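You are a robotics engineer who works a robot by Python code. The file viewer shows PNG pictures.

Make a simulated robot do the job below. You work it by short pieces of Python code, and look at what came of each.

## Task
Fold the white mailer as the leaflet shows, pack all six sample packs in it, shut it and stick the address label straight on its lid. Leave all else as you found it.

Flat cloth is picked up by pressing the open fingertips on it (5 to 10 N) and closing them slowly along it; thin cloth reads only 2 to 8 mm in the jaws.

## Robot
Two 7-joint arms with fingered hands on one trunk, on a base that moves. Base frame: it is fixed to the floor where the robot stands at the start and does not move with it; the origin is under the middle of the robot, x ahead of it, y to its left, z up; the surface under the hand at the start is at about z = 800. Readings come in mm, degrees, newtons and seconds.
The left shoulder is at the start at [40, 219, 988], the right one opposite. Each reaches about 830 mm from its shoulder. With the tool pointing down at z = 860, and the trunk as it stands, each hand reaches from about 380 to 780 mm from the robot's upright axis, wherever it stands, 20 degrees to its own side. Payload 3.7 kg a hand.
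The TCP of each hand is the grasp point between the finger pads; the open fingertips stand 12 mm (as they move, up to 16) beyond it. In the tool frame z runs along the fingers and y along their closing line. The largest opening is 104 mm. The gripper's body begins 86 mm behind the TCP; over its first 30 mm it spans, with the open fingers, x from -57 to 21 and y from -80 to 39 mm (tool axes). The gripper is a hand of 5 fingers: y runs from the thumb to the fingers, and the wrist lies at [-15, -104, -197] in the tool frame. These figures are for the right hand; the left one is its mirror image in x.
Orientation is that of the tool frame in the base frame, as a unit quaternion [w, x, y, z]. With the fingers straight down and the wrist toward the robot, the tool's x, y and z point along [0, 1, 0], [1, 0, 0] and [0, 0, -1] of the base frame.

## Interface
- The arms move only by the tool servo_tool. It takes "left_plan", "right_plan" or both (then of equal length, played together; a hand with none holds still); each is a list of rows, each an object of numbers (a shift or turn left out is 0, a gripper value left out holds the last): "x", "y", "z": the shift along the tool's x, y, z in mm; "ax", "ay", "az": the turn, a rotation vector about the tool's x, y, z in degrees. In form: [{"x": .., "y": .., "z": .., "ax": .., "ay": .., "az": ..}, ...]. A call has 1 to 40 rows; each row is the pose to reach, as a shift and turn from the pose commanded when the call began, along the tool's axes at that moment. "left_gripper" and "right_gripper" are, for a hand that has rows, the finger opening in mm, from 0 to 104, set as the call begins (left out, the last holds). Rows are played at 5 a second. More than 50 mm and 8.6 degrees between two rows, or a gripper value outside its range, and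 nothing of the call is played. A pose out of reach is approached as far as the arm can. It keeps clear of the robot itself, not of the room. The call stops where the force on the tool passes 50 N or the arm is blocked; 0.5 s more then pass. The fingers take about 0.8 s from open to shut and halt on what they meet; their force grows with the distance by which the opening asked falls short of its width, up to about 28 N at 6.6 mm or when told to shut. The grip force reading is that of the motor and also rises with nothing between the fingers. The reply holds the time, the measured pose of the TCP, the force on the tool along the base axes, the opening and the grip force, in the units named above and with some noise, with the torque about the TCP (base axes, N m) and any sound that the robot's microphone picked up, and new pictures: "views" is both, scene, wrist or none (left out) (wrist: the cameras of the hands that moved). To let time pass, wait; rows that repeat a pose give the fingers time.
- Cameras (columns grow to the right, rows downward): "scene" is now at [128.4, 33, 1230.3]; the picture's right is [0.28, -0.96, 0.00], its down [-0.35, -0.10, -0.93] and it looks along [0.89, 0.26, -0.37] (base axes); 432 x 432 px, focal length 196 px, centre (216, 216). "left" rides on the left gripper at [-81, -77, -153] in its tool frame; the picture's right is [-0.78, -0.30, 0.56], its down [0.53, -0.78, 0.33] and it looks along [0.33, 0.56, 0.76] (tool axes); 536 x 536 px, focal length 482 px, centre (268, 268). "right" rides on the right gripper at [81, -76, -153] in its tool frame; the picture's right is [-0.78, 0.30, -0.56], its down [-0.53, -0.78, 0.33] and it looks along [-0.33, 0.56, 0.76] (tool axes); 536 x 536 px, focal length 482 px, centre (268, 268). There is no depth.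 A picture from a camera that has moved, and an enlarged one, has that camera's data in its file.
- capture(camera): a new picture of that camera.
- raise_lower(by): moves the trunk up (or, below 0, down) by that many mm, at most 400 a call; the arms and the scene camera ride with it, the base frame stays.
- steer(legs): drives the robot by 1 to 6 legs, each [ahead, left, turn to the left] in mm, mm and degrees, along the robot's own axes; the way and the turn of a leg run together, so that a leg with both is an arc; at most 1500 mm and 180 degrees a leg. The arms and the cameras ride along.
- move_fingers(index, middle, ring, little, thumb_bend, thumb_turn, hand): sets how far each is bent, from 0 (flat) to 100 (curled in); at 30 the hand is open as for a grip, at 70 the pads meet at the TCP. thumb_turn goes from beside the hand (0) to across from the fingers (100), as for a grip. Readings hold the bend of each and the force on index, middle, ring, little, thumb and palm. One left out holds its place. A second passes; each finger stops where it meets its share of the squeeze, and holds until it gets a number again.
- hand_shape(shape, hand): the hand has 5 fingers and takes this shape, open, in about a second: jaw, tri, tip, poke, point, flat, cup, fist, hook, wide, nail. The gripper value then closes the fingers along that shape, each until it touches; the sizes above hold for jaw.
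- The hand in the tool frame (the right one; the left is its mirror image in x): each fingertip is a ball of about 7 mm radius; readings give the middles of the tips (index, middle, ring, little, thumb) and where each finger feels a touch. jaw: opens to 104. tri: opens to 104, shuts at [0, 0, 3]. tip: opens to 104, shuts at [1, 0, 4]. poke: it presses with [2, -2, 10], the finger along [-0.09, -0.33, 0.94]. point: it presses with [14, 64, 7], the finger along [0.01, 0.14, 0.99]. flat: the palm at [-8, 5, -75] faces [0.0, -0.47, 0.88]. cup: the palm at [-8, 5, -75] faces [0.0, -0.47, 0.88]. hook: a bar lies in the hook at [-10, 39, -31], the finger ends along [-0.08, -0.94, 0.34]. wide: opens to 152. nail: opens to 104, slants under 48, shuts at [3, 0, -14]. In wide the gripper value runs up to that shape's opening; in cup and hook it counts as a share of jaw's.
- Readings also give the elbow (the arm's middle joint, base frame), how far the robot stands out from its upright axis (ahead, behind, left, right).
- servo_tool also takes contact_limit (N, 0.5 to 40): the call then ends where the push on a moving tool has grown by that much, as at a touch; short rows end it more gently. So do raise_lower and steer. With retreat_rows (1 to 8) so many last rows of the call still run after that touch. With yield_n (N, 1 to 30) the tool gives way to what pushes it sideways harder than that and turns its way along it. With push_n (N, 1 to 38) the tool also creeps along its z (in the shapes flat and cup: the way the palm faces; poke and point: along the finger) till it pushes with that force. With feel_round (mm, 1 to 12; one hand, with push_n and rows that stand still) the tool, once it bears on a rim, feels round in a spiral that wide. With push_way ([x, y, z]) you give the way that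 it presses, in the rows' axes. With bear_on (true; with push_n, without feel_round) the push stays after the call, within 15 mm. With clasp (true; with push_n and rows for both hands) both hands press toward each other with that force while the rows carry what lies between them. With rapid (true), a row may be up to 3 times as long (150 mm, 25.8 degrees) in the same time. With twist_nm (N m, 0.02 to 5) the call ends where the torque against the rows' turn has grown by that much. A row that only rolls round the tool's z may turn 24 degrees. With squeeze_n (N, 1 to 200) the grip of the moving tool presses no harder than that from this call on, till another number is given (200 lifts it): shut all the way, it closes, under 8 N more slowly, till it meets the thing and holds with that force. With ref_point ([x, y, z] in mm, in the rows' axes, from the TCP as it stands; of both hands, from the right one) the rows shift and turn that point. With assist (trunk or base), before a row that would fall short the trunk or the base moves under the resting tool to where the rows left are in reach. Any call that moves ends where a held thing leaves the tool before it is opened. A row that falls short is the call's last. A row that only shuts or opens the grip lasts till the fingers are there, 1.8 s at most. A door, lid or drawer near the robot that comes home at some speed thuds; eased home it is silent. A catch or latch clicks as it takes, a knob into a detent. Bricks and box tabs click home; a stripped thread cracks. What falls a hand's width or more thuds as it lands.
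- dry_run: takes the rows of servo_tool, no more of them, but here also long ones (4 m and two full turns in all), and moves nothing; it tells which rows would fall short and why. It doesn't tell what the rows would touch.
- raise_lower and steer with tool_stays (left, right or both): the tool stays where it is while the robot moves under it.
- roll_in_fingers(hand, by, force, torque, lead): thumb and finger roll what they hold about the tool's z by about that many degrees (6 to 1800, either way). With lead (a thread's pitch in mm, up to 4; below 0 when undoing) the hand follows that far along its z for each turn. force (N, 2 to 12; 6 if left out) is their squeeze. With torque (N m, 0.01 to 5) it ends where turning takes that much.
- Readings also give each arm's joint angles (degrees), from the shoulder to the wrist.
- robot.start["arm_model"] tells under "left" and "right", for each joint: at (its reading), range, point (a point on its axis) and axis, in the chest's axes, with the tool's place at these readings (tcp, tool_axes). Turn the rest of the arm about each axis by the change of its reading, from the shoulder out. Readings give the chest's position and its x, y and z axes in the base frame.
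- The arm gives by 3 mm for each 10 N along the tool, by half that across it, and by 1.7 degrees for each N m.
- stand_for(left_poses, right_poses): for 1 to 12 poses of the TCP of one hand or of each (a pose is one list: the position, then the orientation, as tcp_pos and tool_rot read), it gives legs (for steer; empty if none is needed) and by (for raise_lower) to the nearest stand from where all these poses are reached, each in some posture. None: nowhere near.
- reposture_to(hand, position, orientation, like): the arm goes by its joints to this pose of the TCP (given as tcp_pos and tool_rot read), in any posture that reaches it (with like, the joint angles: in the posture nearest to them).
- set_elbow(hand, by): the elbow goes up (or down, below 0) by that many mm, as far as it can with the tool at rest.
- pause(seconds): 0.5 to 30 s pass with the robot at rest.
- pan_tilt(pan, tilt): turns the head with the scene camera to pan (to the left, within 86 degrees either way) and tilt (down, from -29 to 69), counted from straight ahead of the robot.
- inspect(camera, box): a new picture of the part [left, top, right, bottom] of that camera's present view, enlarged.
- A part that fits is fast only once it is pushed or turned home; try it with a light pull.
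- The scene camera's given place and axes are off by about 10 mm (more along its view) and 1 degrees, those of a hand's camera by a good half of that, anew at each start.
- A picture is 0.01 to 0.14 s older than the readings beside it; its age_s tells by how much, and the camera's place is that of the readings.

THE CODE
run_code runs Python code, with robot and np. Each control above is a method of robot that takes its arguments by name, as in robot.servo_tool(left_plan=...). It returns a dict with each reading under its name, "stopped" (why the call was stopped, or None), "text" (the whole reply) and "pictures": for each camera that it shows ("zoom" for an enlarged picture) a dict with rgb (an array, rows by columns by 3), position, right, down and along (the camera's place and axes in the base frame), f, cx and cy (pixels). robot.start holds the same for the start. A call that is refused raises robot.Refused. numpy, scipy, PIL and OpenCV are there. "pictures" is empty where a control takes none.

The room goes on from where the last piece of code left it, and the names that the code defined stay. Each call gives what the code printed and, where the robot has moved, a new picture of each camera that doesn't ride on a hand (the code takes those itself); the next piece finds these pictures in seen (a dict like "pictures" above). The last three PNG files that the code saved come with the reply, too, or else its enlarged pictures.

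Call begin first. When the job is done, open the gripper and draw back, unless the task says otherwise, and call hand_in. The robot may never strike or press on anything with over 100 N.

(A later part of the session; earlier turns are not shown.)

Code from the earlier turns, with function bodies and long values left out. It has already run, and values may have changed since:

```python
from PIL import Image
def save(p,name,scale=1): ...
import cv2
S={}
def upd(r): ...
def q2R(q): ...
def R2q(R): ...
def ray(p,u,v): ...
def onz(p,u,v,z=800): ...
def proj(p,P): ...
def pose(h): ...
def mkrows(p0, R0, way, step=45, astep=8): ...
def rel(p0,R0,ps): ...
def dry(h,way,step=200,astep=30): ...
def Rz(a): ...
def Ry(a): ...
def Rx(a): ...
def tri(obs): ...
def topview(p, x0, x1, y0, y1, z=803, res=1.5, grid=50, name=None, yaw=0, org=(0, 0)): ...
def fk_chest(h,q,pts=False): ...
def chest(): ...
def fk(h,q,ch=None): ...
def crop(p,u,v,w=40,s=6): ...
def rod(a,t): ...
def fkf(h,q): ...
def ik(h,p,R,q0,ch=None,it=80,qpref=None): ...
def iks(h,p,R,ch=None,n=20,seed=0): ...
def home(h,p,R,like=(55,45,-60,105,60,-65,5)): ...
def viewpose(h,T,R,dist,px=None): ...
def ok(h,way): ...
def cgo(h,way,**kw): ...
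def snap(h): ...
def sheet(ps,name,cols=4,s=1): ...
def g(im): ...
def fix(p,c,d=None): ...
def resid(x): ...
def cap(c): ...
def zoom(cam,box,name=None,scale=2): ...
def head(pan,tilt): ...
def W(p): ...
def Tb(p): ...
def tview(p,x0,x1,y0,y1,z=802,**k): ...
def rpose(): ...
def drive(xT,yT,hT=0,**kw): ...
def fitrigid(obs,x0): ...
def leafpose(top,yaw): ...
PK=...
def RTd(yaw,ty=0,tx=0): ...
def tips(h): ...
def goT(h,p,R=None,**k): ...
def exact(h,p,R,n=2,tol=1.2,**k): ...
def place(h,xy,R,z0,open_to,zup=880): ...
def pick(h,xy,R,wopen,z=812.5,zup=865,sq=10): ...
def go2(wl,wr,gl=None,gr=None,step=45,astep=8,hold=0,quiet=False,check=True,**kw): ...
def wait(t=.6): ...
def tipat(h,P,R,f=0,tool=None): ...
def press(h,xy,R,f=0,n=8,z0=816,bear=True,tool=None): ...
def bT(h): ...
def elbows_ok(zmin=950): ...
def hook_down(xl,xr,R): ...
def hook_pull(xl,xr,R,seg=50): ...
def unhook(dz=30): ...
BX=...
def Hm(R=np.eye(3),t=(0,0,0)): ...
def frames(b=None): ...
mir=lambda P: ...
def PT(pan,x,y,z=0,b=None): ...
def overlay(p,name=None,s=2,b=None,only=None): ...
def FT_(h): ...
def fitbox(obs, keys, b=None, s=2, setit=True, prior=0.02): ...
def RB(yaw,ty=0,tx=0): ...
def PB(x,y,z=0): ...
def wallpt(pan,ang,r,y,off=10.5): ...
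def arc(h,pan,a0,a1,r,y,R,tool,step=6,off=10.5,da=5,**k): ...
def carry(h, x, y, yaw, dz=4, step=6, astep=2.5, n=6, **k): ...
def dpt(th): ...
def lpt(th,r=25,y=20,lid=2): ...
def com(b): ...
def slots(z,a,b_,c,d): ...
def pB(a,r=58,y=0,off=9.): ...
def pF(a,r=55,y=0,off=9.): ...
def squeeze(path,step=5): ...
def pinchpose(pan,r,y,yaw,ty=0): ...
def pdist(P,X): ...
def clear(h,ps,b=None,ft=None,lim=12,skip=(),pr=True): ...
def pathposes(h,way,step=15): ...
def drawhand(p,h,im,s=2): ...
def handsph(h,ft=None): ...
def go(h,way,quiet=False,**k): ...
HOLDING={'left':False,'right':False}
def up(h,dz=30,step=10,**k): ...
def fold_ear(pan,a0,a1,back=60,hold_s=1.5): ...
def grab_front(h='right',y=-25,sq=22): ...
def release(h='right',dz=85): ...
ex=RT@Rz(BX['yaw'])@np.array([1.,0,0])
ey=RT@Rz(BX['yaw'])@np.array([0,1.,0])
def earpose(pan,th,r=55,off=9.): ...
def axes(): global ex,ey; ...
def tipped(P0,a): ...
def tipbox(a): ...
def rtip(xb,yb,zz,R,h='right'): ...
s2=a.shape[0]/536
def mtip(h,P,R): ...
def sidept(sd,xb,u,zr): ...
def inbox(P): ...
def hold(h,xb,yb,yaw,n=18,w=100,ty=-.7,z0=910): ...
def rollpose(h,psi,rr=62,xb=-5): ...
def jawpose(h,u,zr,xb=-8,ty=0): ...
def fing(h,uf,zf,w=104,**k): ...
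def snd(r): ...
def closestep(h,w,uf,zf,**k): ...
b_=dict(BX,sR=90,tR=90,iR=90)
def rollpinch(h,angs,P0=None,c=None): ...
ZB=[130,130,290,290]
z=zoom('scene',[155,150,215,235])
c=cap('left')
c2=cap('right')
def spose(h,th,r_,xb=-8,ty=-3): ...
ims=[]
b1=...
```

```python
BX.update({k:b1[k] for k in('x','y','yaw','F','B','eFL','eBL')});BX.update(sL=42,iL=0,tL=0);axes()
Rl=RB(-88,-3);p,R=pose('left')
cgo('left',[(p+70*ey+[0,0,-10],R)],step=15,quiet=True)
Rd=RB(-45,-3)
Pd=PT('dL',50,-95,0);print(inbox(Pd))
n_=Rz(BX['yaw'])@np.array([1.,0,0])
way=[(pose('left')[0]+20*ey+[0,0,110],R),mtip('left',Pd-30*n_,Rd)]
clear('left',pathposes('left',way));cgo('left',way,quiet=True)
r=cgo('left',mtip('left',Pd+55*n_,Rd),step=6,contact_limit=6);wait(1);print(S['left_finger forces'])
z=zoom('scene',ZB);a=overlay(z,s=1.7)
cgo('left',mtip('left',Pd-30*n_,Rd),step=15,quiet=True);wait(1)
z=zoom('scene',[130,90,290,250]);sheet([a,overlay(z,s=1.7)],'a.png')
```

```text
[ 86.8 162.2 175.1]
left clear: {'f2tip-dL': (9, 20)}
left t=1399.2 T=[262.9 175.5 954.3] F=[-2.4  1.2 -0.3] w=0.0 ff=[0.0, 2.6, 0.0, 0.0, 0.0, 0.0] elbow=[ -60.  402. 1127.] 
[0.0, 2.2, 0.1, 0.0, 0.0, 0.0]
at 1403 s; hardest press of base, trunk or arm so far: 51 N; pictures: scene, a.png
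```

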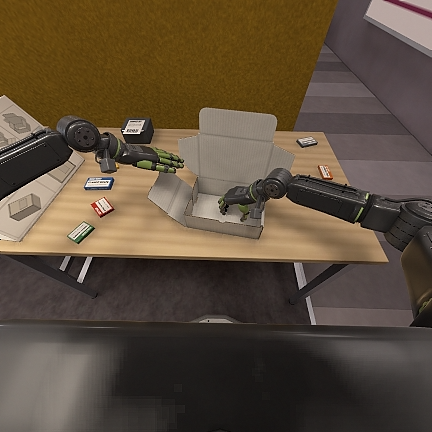

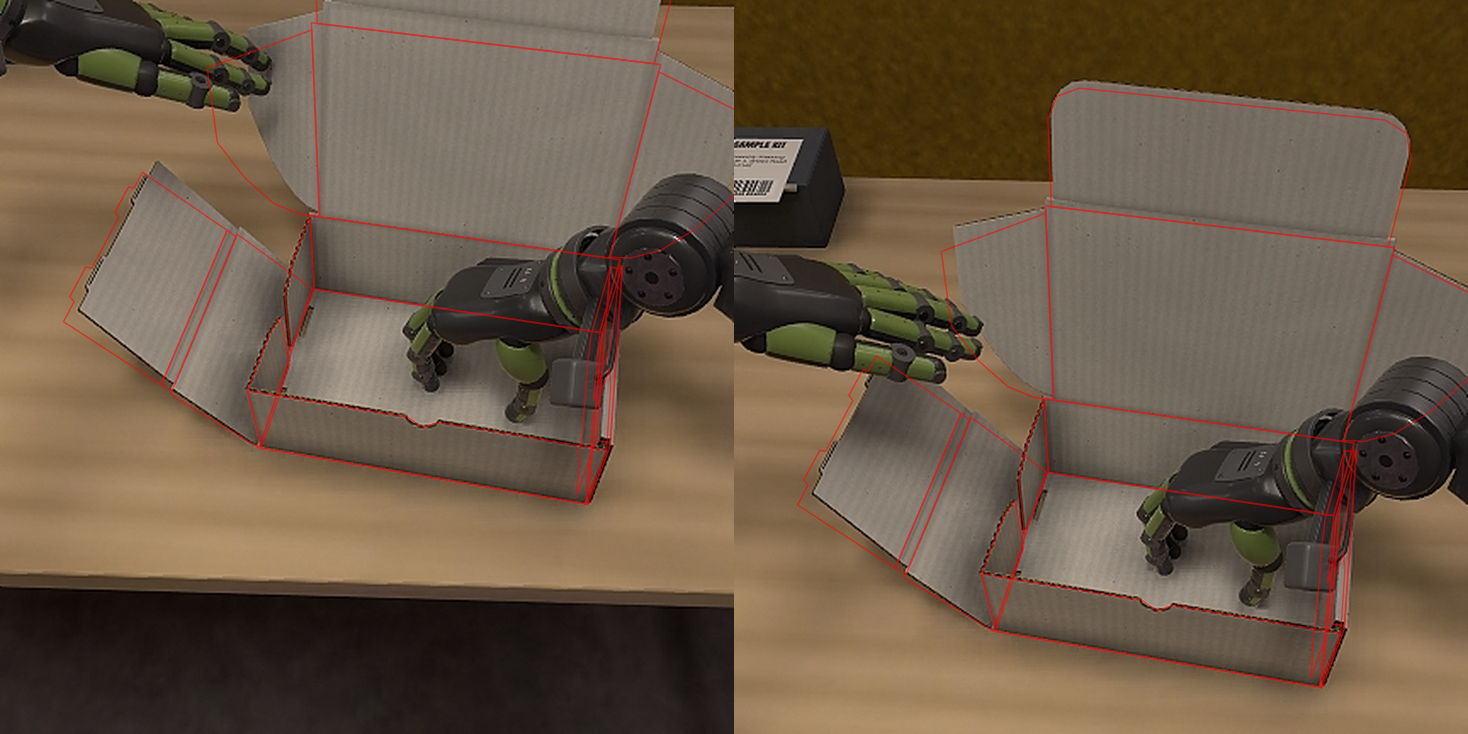

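```python
fitbox([(z,'dL',72,-127,954-734,226,1.7),(z,'lid',158,114,1047-734,199,1.7),(z,'lid',158,-114,1392-734,238,1.7),(z,'iL',79,76,812-734,493,1.7),(z,'sL',80,82,907-734,573,1.7)],['lid','dL','sL','iL'])
p,R=pose('left')
s0=spose('left',33,140)
way=[(p+110*ey-30*ex+[0,0,10],Rl),(s0[0]+70*ey+[0,0,60],Rl),(s0[0]+60*ey,Rl),s0]
clear('left',pathposes('left',way));print(S['left_elbow'])
cgo('left',way[:3],step=30,quiet=True)
way=[s0]+[spose('left',th,140) for th in np.linspace(40,84,8)]
r=cgo('left',way,step=8,contact_limit=4)
if not r['stopped']:
    r=cgo('left',[rollpose('left',a) for a in np.linspace(-10,60,8)],step=7,contact_limit=6)
z=zoom('scene',ZB);c=cap('right');b_=dict(BX,sL=90,tL=45,iL=25)
sheet([overlay(z,s=1.7,b=b_),overlay(c,s=s2,b=b_)],'a.png')
```

```text
{'lid': -5.7, 'dL': -6.2, 'sL': 46.0, 'iL': 6.6} res mm [1.2 1.8 2.  1.1 2.2]
left clear: {}
[244.5, 526.0, 1132.0]
NO: left hand would fall short: row 3, 4 (row 3: the arm is stretched; short by 7.0 mm and 0.0 degrees; the last pose is in reach with the trunk moved by -50.0 mm; with assist the robot looks for a place from which the rows are in reach)
Traceback (most recent call last):
  File "code152", line 7, in <module>
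    cgo('left',way[:3],step=30,quiet=True)
    ~~~^^^^^^^^^^^^^^^^^^^^^^^^^^^^^^^^^^^
  File "code15", line 17, in cgo
    raise RuntimeError('not reachable')
RuntimeError: not reachable
at 1403 s; hardest press of base, trunk or arm so far: 51 N; pictures: scene
```

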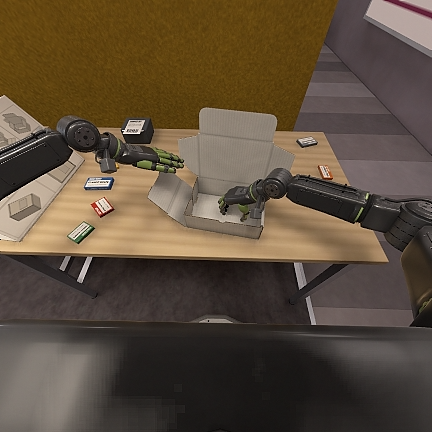

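```python
p,R=pose('left')
s0=spose('left',38,140,xb=-30)
way=[(p+110*ey-30*ex+[0,0,10],Rl),(s0[0]+55*ey+[0,0,60],Rl),(s0[0]+45*ey,Rl),s0]
clear('left',pathposes('left',way))
cgo('left',way[:3],step=30,quiet=True)
way=[s0]+[spose('left',th,140,xb=np.interp(th,[40,70],[-30,-8])) for th in np.linspace(44,84,8)]
r=cgo('left',way,step=8,contact_limit=4)
if not r['stopped']:
    r=cgo('left',[rollpose('left',a) for a in np.linspace(-10,60,8)],step=7,contact_limit=6)
z=zoom('scene',ZB);c=cap('right');b_=dict(BX,sL=90,tL=45,iL=25)
sheet([overlay(z,s=1.7,b=b_),overlay(c,s=s2,b=b_)],'a.png')
```

```text
left clear: {}
left t=1413.9 T=[185.3 198.1 917.3] F=[ 0.7 -0.4  0.2] w=0.0 ff=[0.1, 0.8, 0.0, 0.0, 0.0, 0.0] elbow=[ -63.  402. 1110.] 
left t=1417.6 T=[173.  132.2 904.2] F=[0.9 0.2 1.4] w=0.0 ff=[0.0, 1.5, 0.0, 0.0, 0.1, 0.1] elbow=[ -46.  379. 1109.]
at 1418 s; hardest press of base, trunk or arm so far: 51 N; pictures: scene, a.png
```

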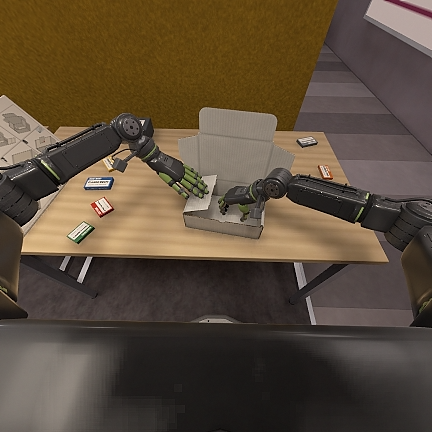

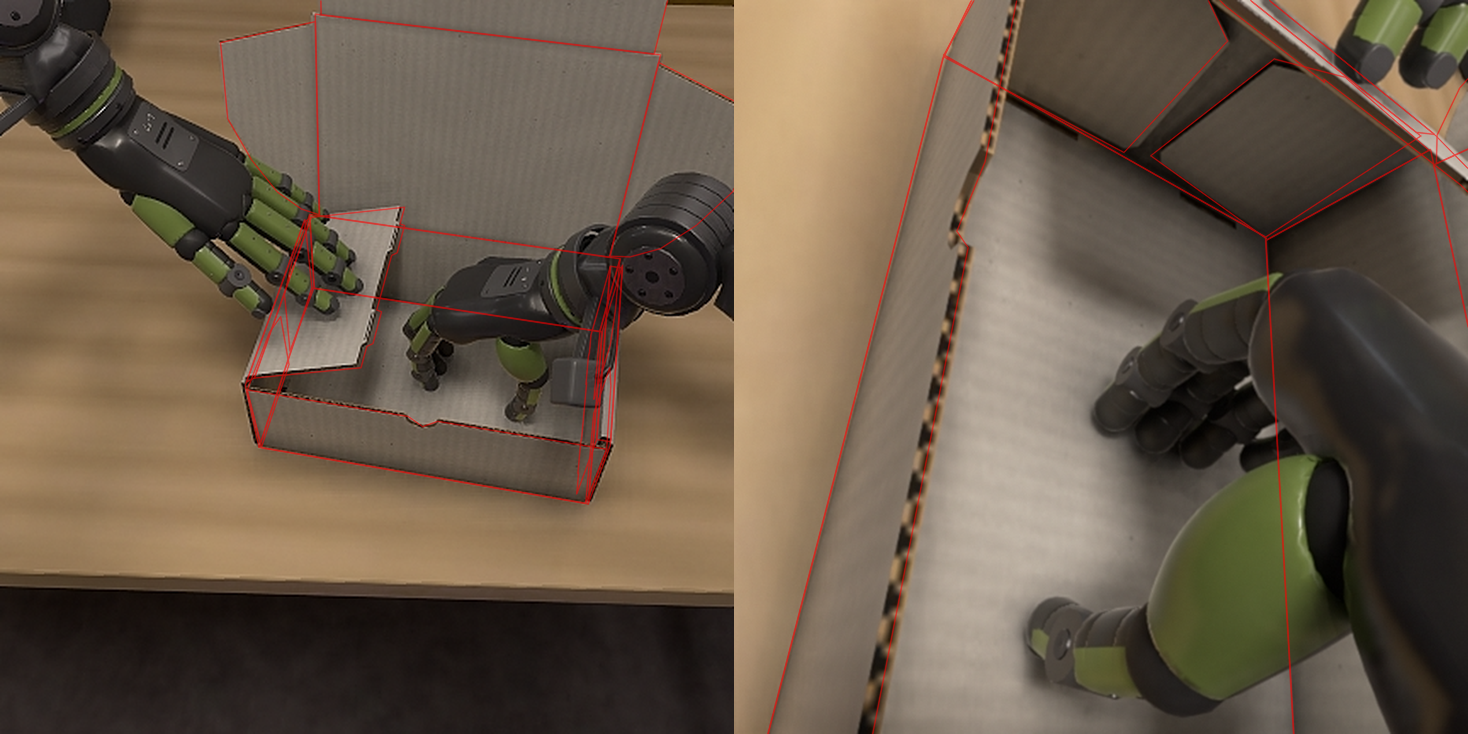

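```python
way=[rollpose('left',a,rr=np.interp(a,[60,125],[62,64])) for a in np.linspace(68,125,8)]
r=cgo('left',way,step=7,astep=3,contact_limit=8)
assert not r['stopped']
wait(.6)
cgo('left',[rollpose('left',a) for a in (110,90,70,50,30)],step=12,astep=5,quiet=True)
p,R=pose('left');cgo('left',(p+[0,0,50]+90*ey,R),quiet=True)
upd(robot.hand_shape(shape='jaw',hand='left'))
z=zoom('scene',ZB);a=overlay(z,s=1.7,b=dict(BX,sL=68,tL=48,iL=30))
way=[fing('left',-15,165),fing('left',0,135)]
way2=[fing('left',*q) for q in[(8,120),(30,117),(50,110),(62,98),(66,82),(65,68),(61,55),(56,44)]]
print(ok('left',way+way2+[jawpose('left',4,27)]))
cgo('left',way,grip=104,step=25,quiet=True)
z=zoom('scene',ZB);sheet([a,overlay(z,s=1.7,b=dict(BX,sL=68,tL=48,iL=30))],'a.png')
```

```text
left t=1420.5 T=[177.3 128.8 878.3] F=[ 0.7 -1.4  1.3] w=95.9 ff=[0.1, 1.8, 0.1, 0.0, 0.0, 0.0] elbow=[ -12.  332. 1130.] 
True
at 1429 s; hardest press of base, trunk or arm so far: 51 N; pictures: scene, a.png
```

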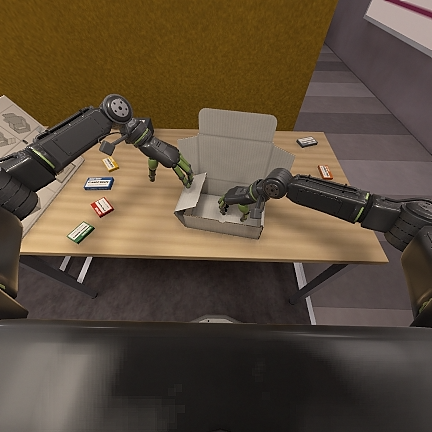

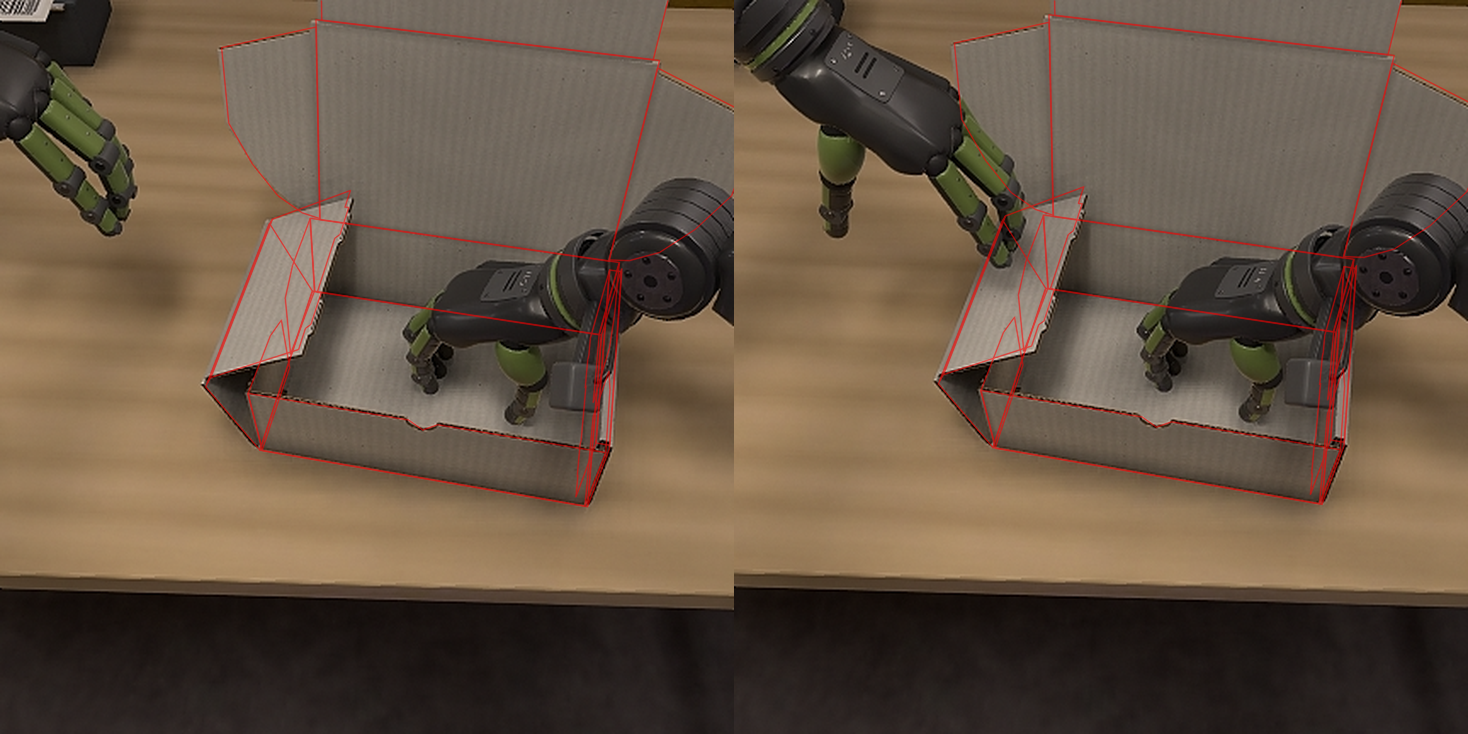

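```python
r=cgo('left',way2,step=6,contact_limit=8);assert not r['stopped']
for w,uf,zf in[(92,56,44),(82,56,44),(72,56,44),(62,56,43),(53,56,42),(46,50,36),(39,43,30),(32,37,26),(25,30,25),(18,24,25),(11,19,26)]:
    r=closestep('left',w,uf,zf,squeeze_n=25)
    if snd(r): break
if not snd(r): r=rollpinch('left',[0,3,6,9])
z=zoom('scene',ZB);c=cap('right');b_=dict(BX,sL=90,tL=90,iL=90)
sheet([overlay(z,s=1.7,b=b_),overlay(c,s=s2,b=b_)],'a.png')
```

```text
left t=1437.3 T=[178.   83.1 853. ] F=[-0.  -3.   1.3] w=99.0 ff=[0.7, 2.0, 0.1, 0.1, 0.0, 0.0] elbow=[ -36.  345. 1077.] 
92 mid [ 4. 68. 43.] th [ -8. 174.  44.] w 90.6 [0.7, 1.0, 0.0, 0.0, 0.0, 0.1] [-0.4 -0.5  0.1] []
82 mid [ 2. 69. 45.] th [-10. 163.  45.] w 87.1 [1.5, 0.2, 0.0, 0.1, 0.0, 0.0] [-0.2 -1.4  1. ] []
72 mid [ 5. 63. 42.] th [ -8. 154.  43.] w 82.6 [1.0, 0.1, 0.0, 0.1, 0.1, 0.1] [-0.2 -0.9  0.6] []
62 mid [ 4. 67. 42.] th [ -7. 145.  44.] w 61.9 [0.6, 0.7, 0.0, 0.0, 0.0, 0.1] [-1.2  0.1  0.5] []
53 mid [ 1. 73. 41.] th [-10. 134.  42.] w 46.0 [1.4, 0.1, 0.0, 0.0, 5.3, 0.0] [-0.1  3.   1.9] []
46 mid [ 4. 73. 37.] th [ -7. 135.  38.] w 46.1 [1.0, 0.1, 0.0, 0.0, 1.4, 0.0] [-1.3  1.1  2.4] []
39 mid [ 3. 87. 32.] th [ -7. 133.  34.] w 33.3 [1.2, 0.1, 0.1, 0.1, 5.3, 0.0] [1.2 4.6 4.5] []
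32 mid [ 5. 87. 26.] th [ -6. 134.  27.] w 29.7 [1.1, 0.0, 0.2, 0.0, 4.5, 0.0] [0.9 3.6 3.7] []
25 mid [ 2. 96. 25.] th [ -7. 135.  26.] w 24.9 [3.9, 0.6, 0.3, 0.0, 9.3, 0.0] [4.1 4.3 3.6] []
18 mid [ 3. 99. 26.] th [ -8. 134.  26.] w 21.7 [9.4, 3.6, 2.1, 0.0, 20.2, 0.0] [4.5 4.3 1.2] []
11 mid [ 2. 99. 26.] th [-10. 134.  26.] w 20.5 [11.5, 4.0, 2.5, 0.0, 20.9, 0.1] [1.7 2.8 1.6] []
0 mid [  2.6 102.1  26.5] th [ -8.2 133.   26.9] w 19.4 [11.4, 3.9, 2.7, 0.0, 22.5, 0.0] [ 2.5  4.1 -0.6] []
3 mid [  2.1 103.   26.5] th [ -8.6 132.3  25.2] w 18.4 [8.9, 2.2, 2.6, 0.0, 21.4, 0.1] [2.2 6.9 0. ] []
6 mid [  1.4 109.9  31.5] th [-11.2 127.4  29. ] w 10.8 [9.3, 3.5, 0.7, 0.1, 20.4, 0.0] [1.  7.2 0.5] ['heard: click, click']
at 1455 s; hardest press of base, trunk or arm so far: 51 N; pictures: scene, a.png
```

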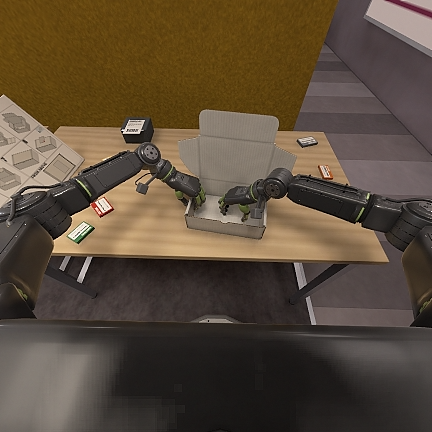

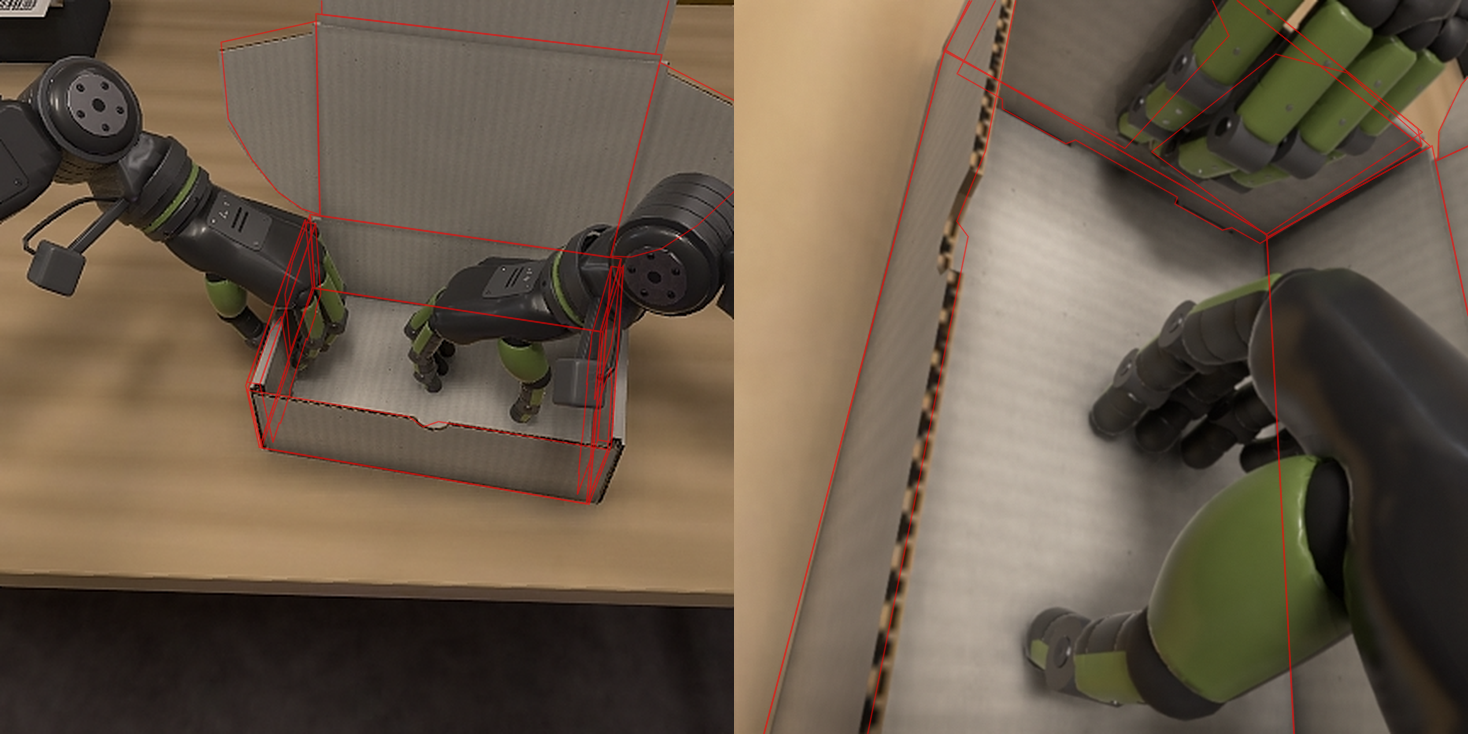

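```python
p,R=pose('left');r=go('left',(p,R),grip=55,hold=8,quiet=True);print(snd(r))
up('left',130,step=15)
BX.update(sL=90,tL=90,iL=90,F=89,B=89)
c=cap('right')
up('right',30);up('right',150,step=25)
p,R=pose('left');cgo('left',(p+130*ey+[0,0,20],RB(-60)),quiet=True)
p,R=pose('right');cgo('right',(p-200*ey+[0,0,0],RB(60)),quiet=True)
ZB=[150,100,310,260]
z=zoom('scene',ZB);overlay(z,'a.png');save(c,'b.png')
```

```text
['heard: click, click']
at 1469 s; hardest press of base, trunk or arm so far: 51 N; pictures: scene, a.png, b.png
```

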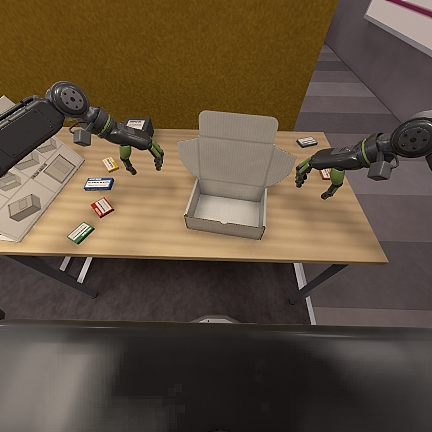

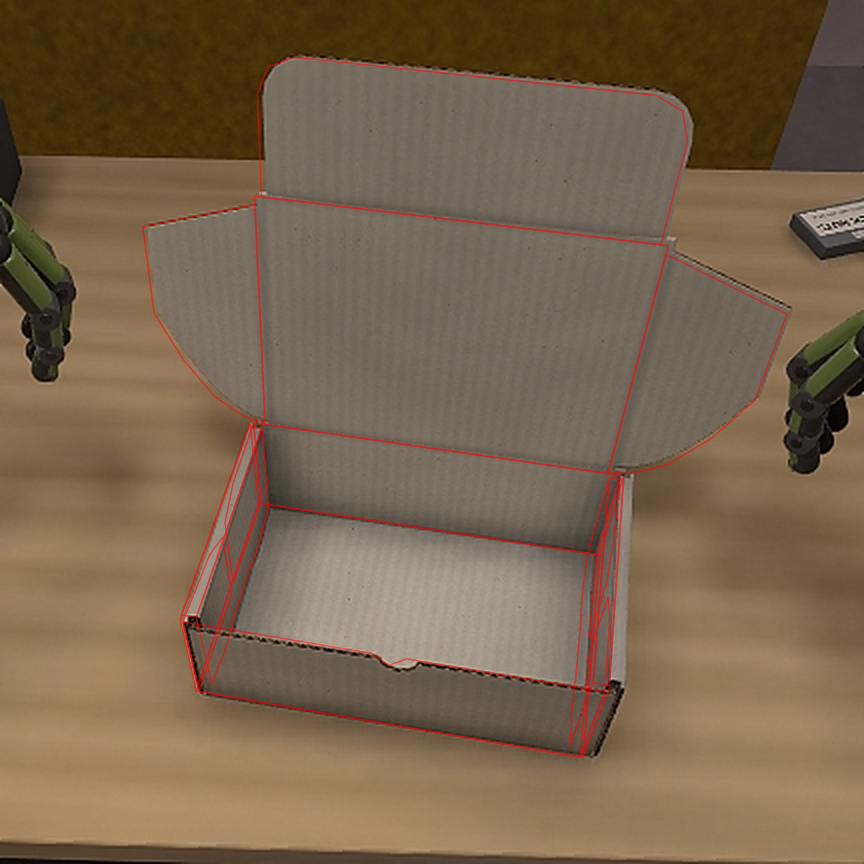

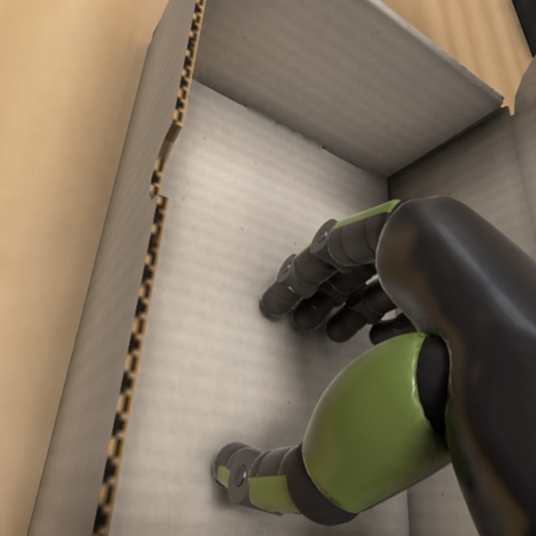

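```python
fitbox([(z,'F',79.5,-122,189,629),(z,'F',79.5,122,617,693),(z,'base',82,116,268,506),(z,'base',82,-116,596,554),(z,'lid',158,114,259,195),(z,'lid',158,-114,675,240),(z,'dL',72,-127,144,228),(z,'dR',72,127,792,308)],['x','y','yaw','F','lid','dL','dR']);axes()
z1=zoom('scene',[180,175,220,230]);z2=zoom('scene',[240,185,280,240])
sheet([z1['rgb'],z2['rgb']],'a.png',s=1.7)
```

```text
{'x': 164.3, 'y': -46.8, 'yaw': -8.6, 'F': 88.1, 'lid': -7.5, 'dL': -4.5, 'dR': 0.0} res mm [0.6 1.1 3.4 2.7 0.6 1.2 1.3 0.6]
at 1469 s; hardest press of base, trunk or arm so far: 51 N; pictures: a.png
```

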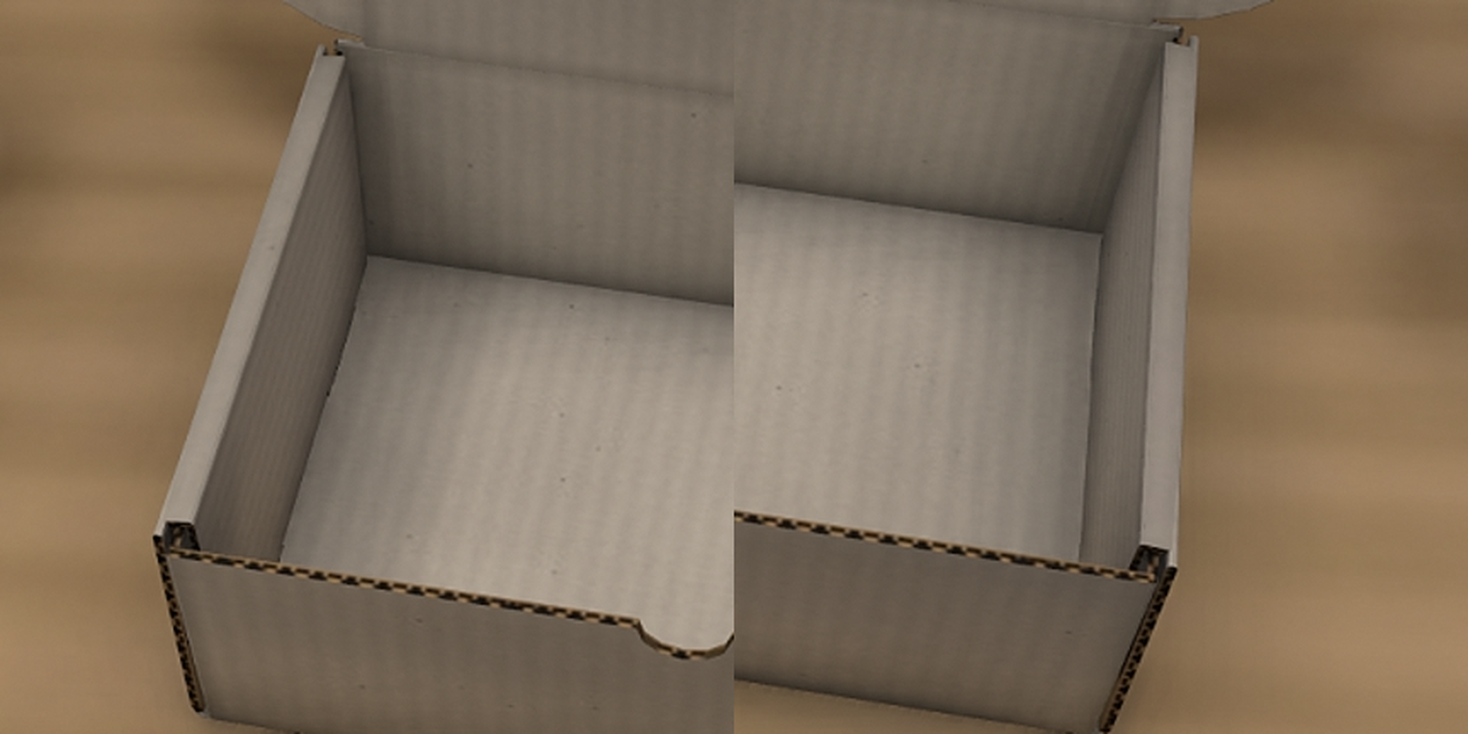

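```python
def peek(h,sd):
    sg=1 if h=='right' else -1
    R=RB(80*sg,-8);P=PB(-10,-25*sg,0);p=W([P[0],P[1],850])
    way=[(p+[0,0,130],R),(p,R)]
    clear(h,pathposes(h,way));cgo(h,way,step=25,quiet=True)
    c=cap(h);u=proj(c,W(PB(0,114*sg,0)));print(u)
    box=[max(0,u[0]-130),max(0,u[1]-130),0,0];box[2]=box[0]+260;box[3]=box[1]+260
    zz=zoom(h,box)
    cgo(h,[(p+[0,0,140],R),(p+[0,0,160]-200*sg*ey,RB(60*sg))],quiet=True)
    return zz
zl=peek('right','L');zr=peek('left','R')
print(zl['rgb'].shape)
sheet([overlay(zl,s=750/zl['rgb'].shape[0],only=('base',)),overlay(zr,s=750/zr['rgb'].shape[0],only=('base',))],'a.png')
```

```text
right clear: {}
[260.2 199.9]
left clear: {}
[265.4 171.3]
(536, 536, 3)
at 1481 s; hardest press of base, trunk or arm so far: 51 N; pictures: scene, a.png
```

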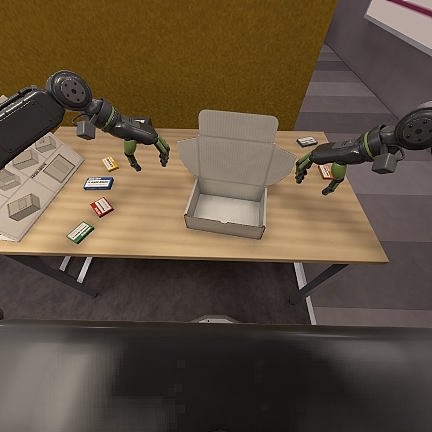

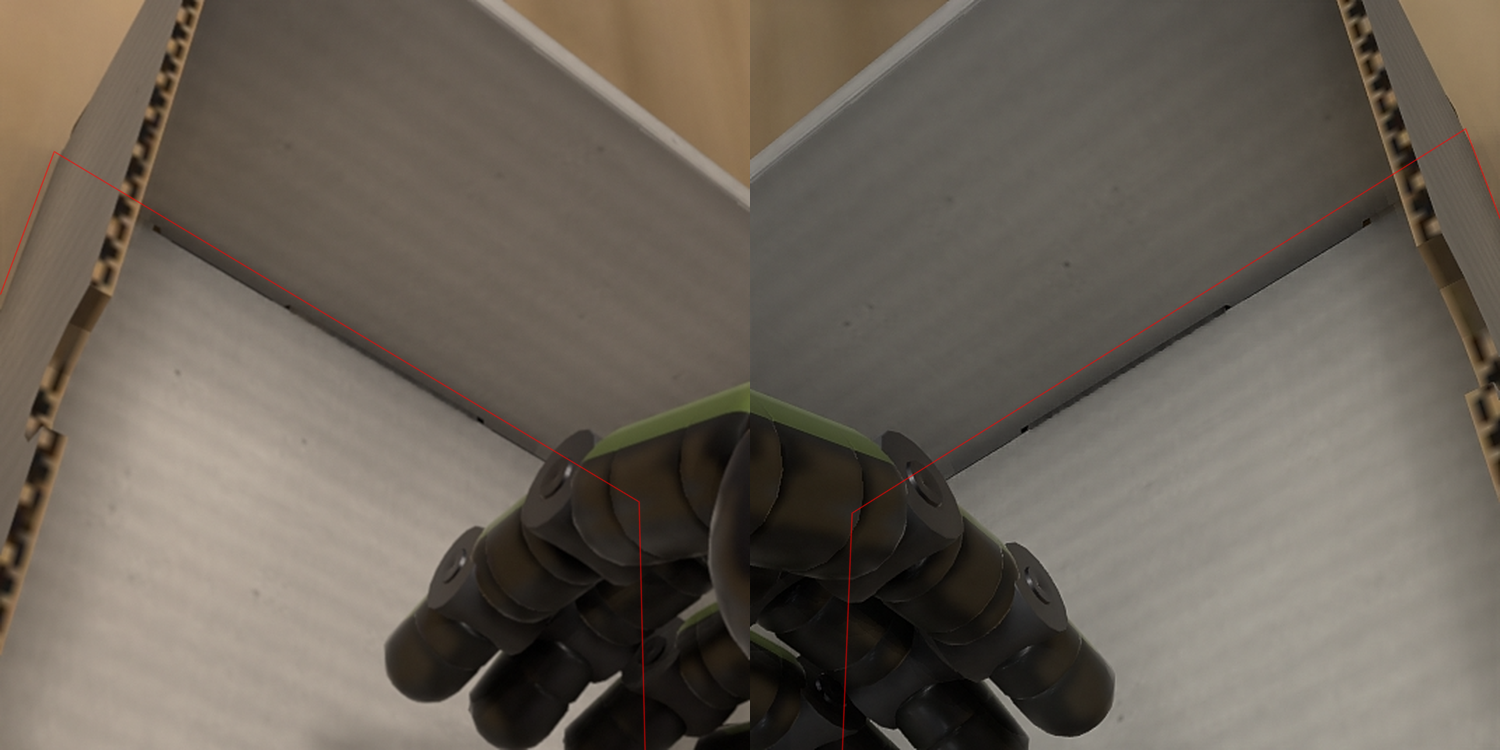

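```python
for h,sg in(('left',1),('right',-1)):
    p,R=pose(h);x,y,hd=rpose()
    cgo(h,(W([60,-21+sg*330,1120]),RTd(-50*sg)),quiet=True)
print(bT('left'),bT('right'),S['stands out'])
```

```text
left t=1484.9 T=[  59.5  306.  1124.8] F=[-0.5 -0.1 -0.1] w=54.4 ff=[0.0, 0.0, 0.0, 0.0, 0.1, 0.0] elbow=[-228.  510. 1191.]  right t=1484.9 T=[  59.6 -352.9 1121.5] F=[0.9 0.1 0.7] w=54.4 ff=[0.0, 0.0, 0.1, 0.0, 0.1, 0.1] elbow=[-240. -550. 1189.]  [468.0, 331.0, 596.0, 597.0]
at 1485 s; hardest press of base, trunk or arm so far: 51 N; pictures: scene
```

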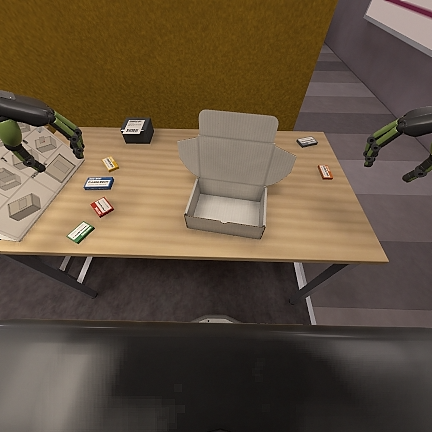

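```python
p,R=pose('right');cgo('right',(W([20,-420,1130]),RTd(50)),quiet=True)
drive(-240,160)
def pkcorn(k,z=None):
    x,y,a,L,W_,H=PK[k];zz=799.5+H if z is None else z
    return [np.array([x,y,zz])+Rz(a)@np.array([i*L/2,j*W_/2,0]) for i,j in((1,1),(1,-1),(-1,-1),(-1,1))]
def ovpk(p,keys,s=2,im=None):
    im=np.array(Image.fromarray(p['rgb']).resize((int(p['rgb'].shape[1]*s),int(p['rgb'].shape[0]*s)),Image.LANCZOS)) if im is None else im
    for k in keys:
        uv=np.array([proj(p,W(x))*s-.5 for x in pkcorn(k)]);cv2.polylines(im,[(uv*8).astype(np.int32)],True,(0,255,255),1,cv2.LINE_AA,3)
    return im
cgo('left',(W([120,250,1130]),RTd(-40)),quiet=True)
head(25,50)
z=zoom('scene',[110,120,290,300]);save(ovpk(z,['red','green','blue','yel']),'a.png')
```

```text
robot T [-244.7  156.9] 0.6 None [468.0, 331.0, 597.0, 594.0]
at 1492 s; hardest press of base, trunk or arm so far: 51 N; pictures: scene, a.png
```

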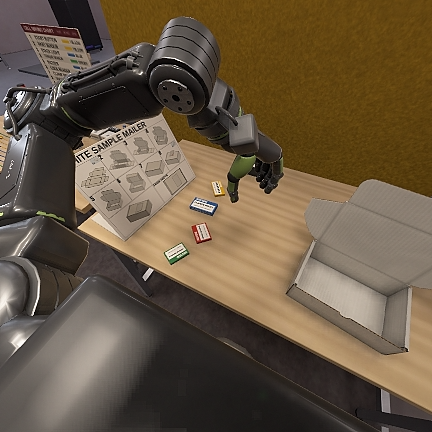

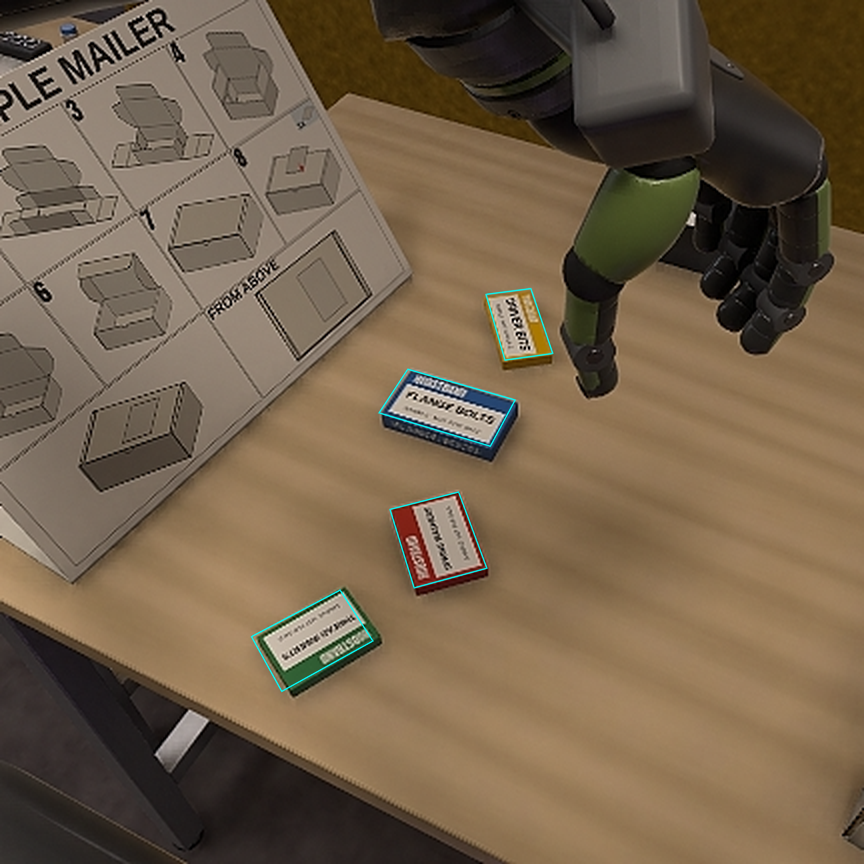

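```python
G=[Tb(onz(z,u/2,v/2,810.5)) for u,v in[(253,637),(344,589),(381,634),(291,687)]]
c_=np.mean(G,0);d=(G[1]-G[0]+G[2]-G[3])/2;print(c_,np.degrees(np.arctan2(d[1],d[0])),np.linalg.norm(d))
PK['green'][:3]=[c_[0],c_[1],np.degrees(np.arctan2(d[1],d[0]))]
Rpl=RB(-90,-.7);Ppl=PB(6,33)
ft=np.array(S['left_fingertips']);print(ft)
ft2=ft.copy();ft2[:4,1]+=5;ft2[4,1]-=5
clear('left',[(W([Ppl[0],Ppl[1],816]),Rpl)],ft=ft2,lim=25,skip=('base','table'))
for k,yaw in(('blue',5),('red',-45.5),('green',PK['green'][2]-90),('yel',-52)):
    R=RTd(yaw,-.7);x,y=PK[k][:2]
    print(k,ok('left',[(W([x,y,950]),R),(W([x,y,812]),R),(W([x,y,940]),R),(W([Ppl[0],Ppl[1]+150,940]),Rpl),(W([Ppl[0],Ppl[1],940]),Rpl),(W([Ppl[0],Ppl[1],815]),Rpl)]))
```

```text
[ 73.7 447.8 810.5] -29.0454162127209 69.42641069457734
[[ -6.   33.9   3.8]
 [ 11.5  34.3   3.9]
 [ 27.5  34.5   0.3]
 [ 41.6  36.3 -11.4]
 [  0.3 -35.6   2.8]]
left clear: {'th-iL': (20, 0), 'palm-B': (21, 0), 'palm-lid': (21, 0), 'th-tL': (23, 0), 'f3-B': (24, 0), 'f3-lid': (24, 0)}
blue True
red True
green True
NO: left hand would fall short: row 4, 5 (row 4: the arm is stretched; short by 53.0 mm and 0.0 degrees; another posture of the arm reaches the last pose; with assist the robot looks for a place from which the rows are in reach)
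yel False
at 1492 s; hardest press of base, trunk or arm so far: 51 N; pictures: scene
```

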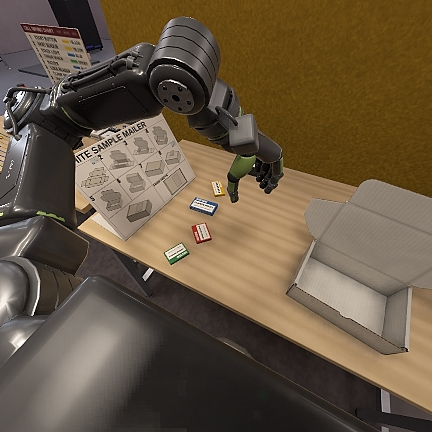

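```python
def getpack(h,k,yaw,wd,shift=4,sq=10):
    R=RTd(yaw,-.7);x,y=PK[k][:2];sg=1 if h=='left' else -1
    d=Rz(yaw)@np.array([0,-sg*shift,0]);xy=(x+d[0],y+d[1])
    cgo(h,(W([xy[0],xy[1],930]),R),grip=min(104,wd+18),quiet=True)
    pick(h,xy,R,min(104,wd+18),zup=930,sq=sq);HOLDING[h]=True
getpack('left','blue',5,55)
c=cap('left');z=zoom('scene',[110,120,290,300]);sheet([np.array(Image.fromarray(c['rgb']).resize((700,700))),np.array(Image.fromarray(z['rgb']).resize((700,700)))],'a.png')
```

```text
left t=1501.5 T=[300.6 465.9 813.3] F=[1.1 0.1 0.1] w=49.9 ff=[5.3, 3.3, 1.6, 0.0, 9.9, 0.0] elbow=[ -38.  633. 1096.] 
[5.3, 3.3, 1.6, 0.0, 9.9, 0.0]
left t=1505.0 T=[301.9 465.8 930.9] F=[-0.7  0.1 -2.3] w=49.5 ff=[5.4, 2.7, 1.6, 0.0, 9.6, 0.0] elbow=[ -42.  649. 1140.]
at 1505 s; hardest press of base, trunk or arm so far: 51 N; pictures: scene, a.png
```

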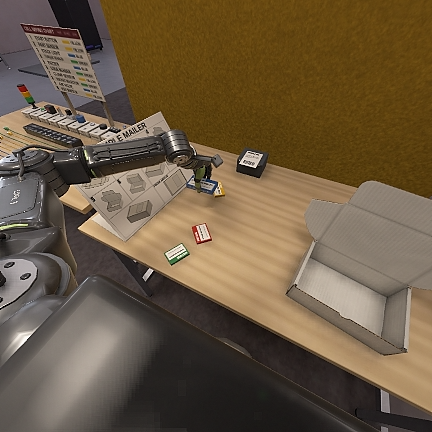

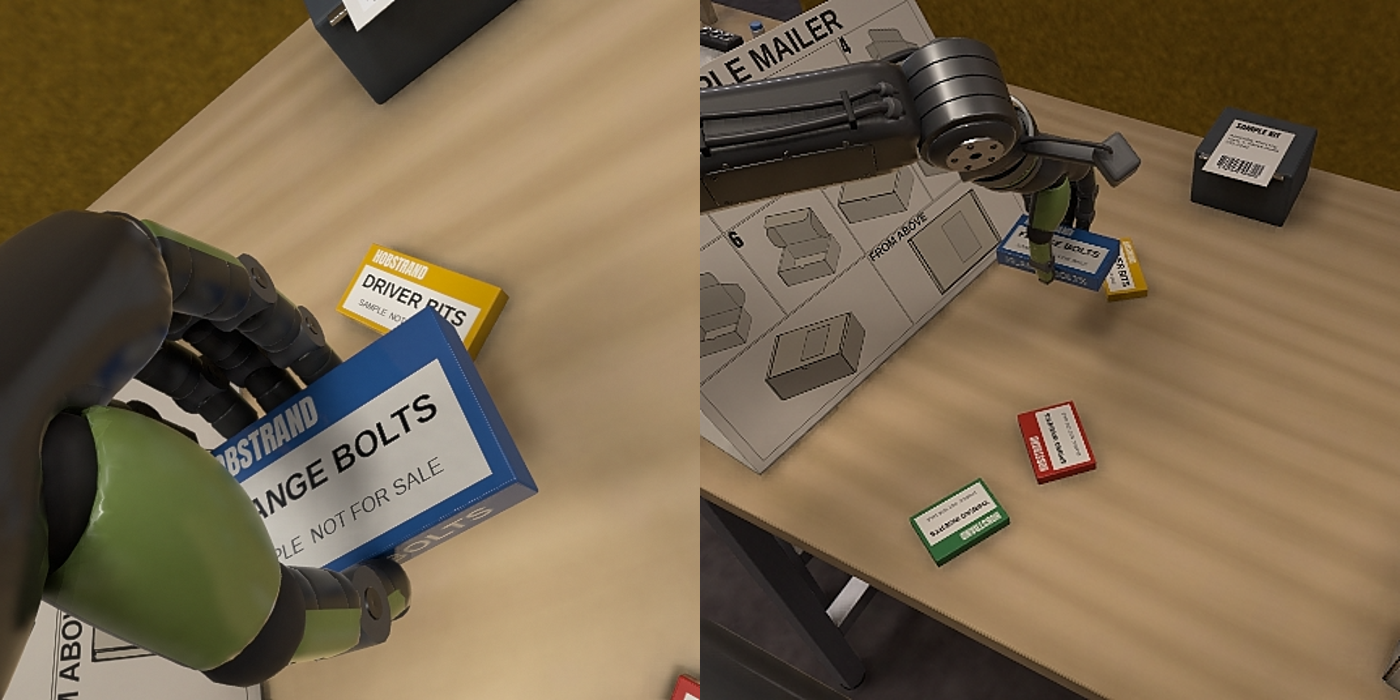

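```python
def putpack(h,xb,yb,yaw,zsurf,wd,via=None):
    sg=1 if h=='left' else -1;R=RB(yaw,-.7);P=PB(xb,yb);V=PB(-5,sg*230)
    way=(via or [])+[(W([V[0],V[1],940]),R),(W([P[0],P[1],940]),R)]
    res=clear(h,pathposes(h,way),lim=8)
    if res: raise RuntimeError('clearance')
    cgo(h,way,step=25,astep=6,quiet=True);exact(h,W([P[0],P[1],940]),R)
    z0=zsurf+13.5
    r=goT(h,[P[0],P[1],z0+12],R,step=12,quiet=True,contact_limit=4)
    if r['stopped']: raise RuntimeError('early touch')
    r=goT(h,[P[0],P[1],z0-3],R,step=1.5,contact_limit=2)
    HOLDING[h]=False;p,_=pose(h)
    go(h,(p+[0,0,.5],R),grip=wd+12,hold=6,quiet=True)
    goT(h,[P[0],P[1],zsurf+45],R,step=8,quiet=True);goT(h,[P[0],P[1],945],R,step=20,quiet=True)
    cgo(h,(W([V[0],V[1],950]),R),quiet=True)
putpack('left',6,33,-90,802.5,55,via=[(W([200,330,940]),RTd(-50,-.7))])
head(-5,52)
z=zoom('scene',[200,140,380,320]);overlay(z,'a.png')
```

```text
left clear: {}
left t=1518.1 T=[175.2 -15.2 817.5] F=[ 0.1 -1.  -1.1] w=48.8 ff=[5.5, 2.2, 1.7, 0.0, 9.3, 0.2] elbow=[  93.  357. 1064.] stopped in row 10 (left hand): the force on the tool changed by as much as was asked; the commanded
at 1525 s; hardest press of base, trunk or arm so far: 51 N; pictures: scene, a.png
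```

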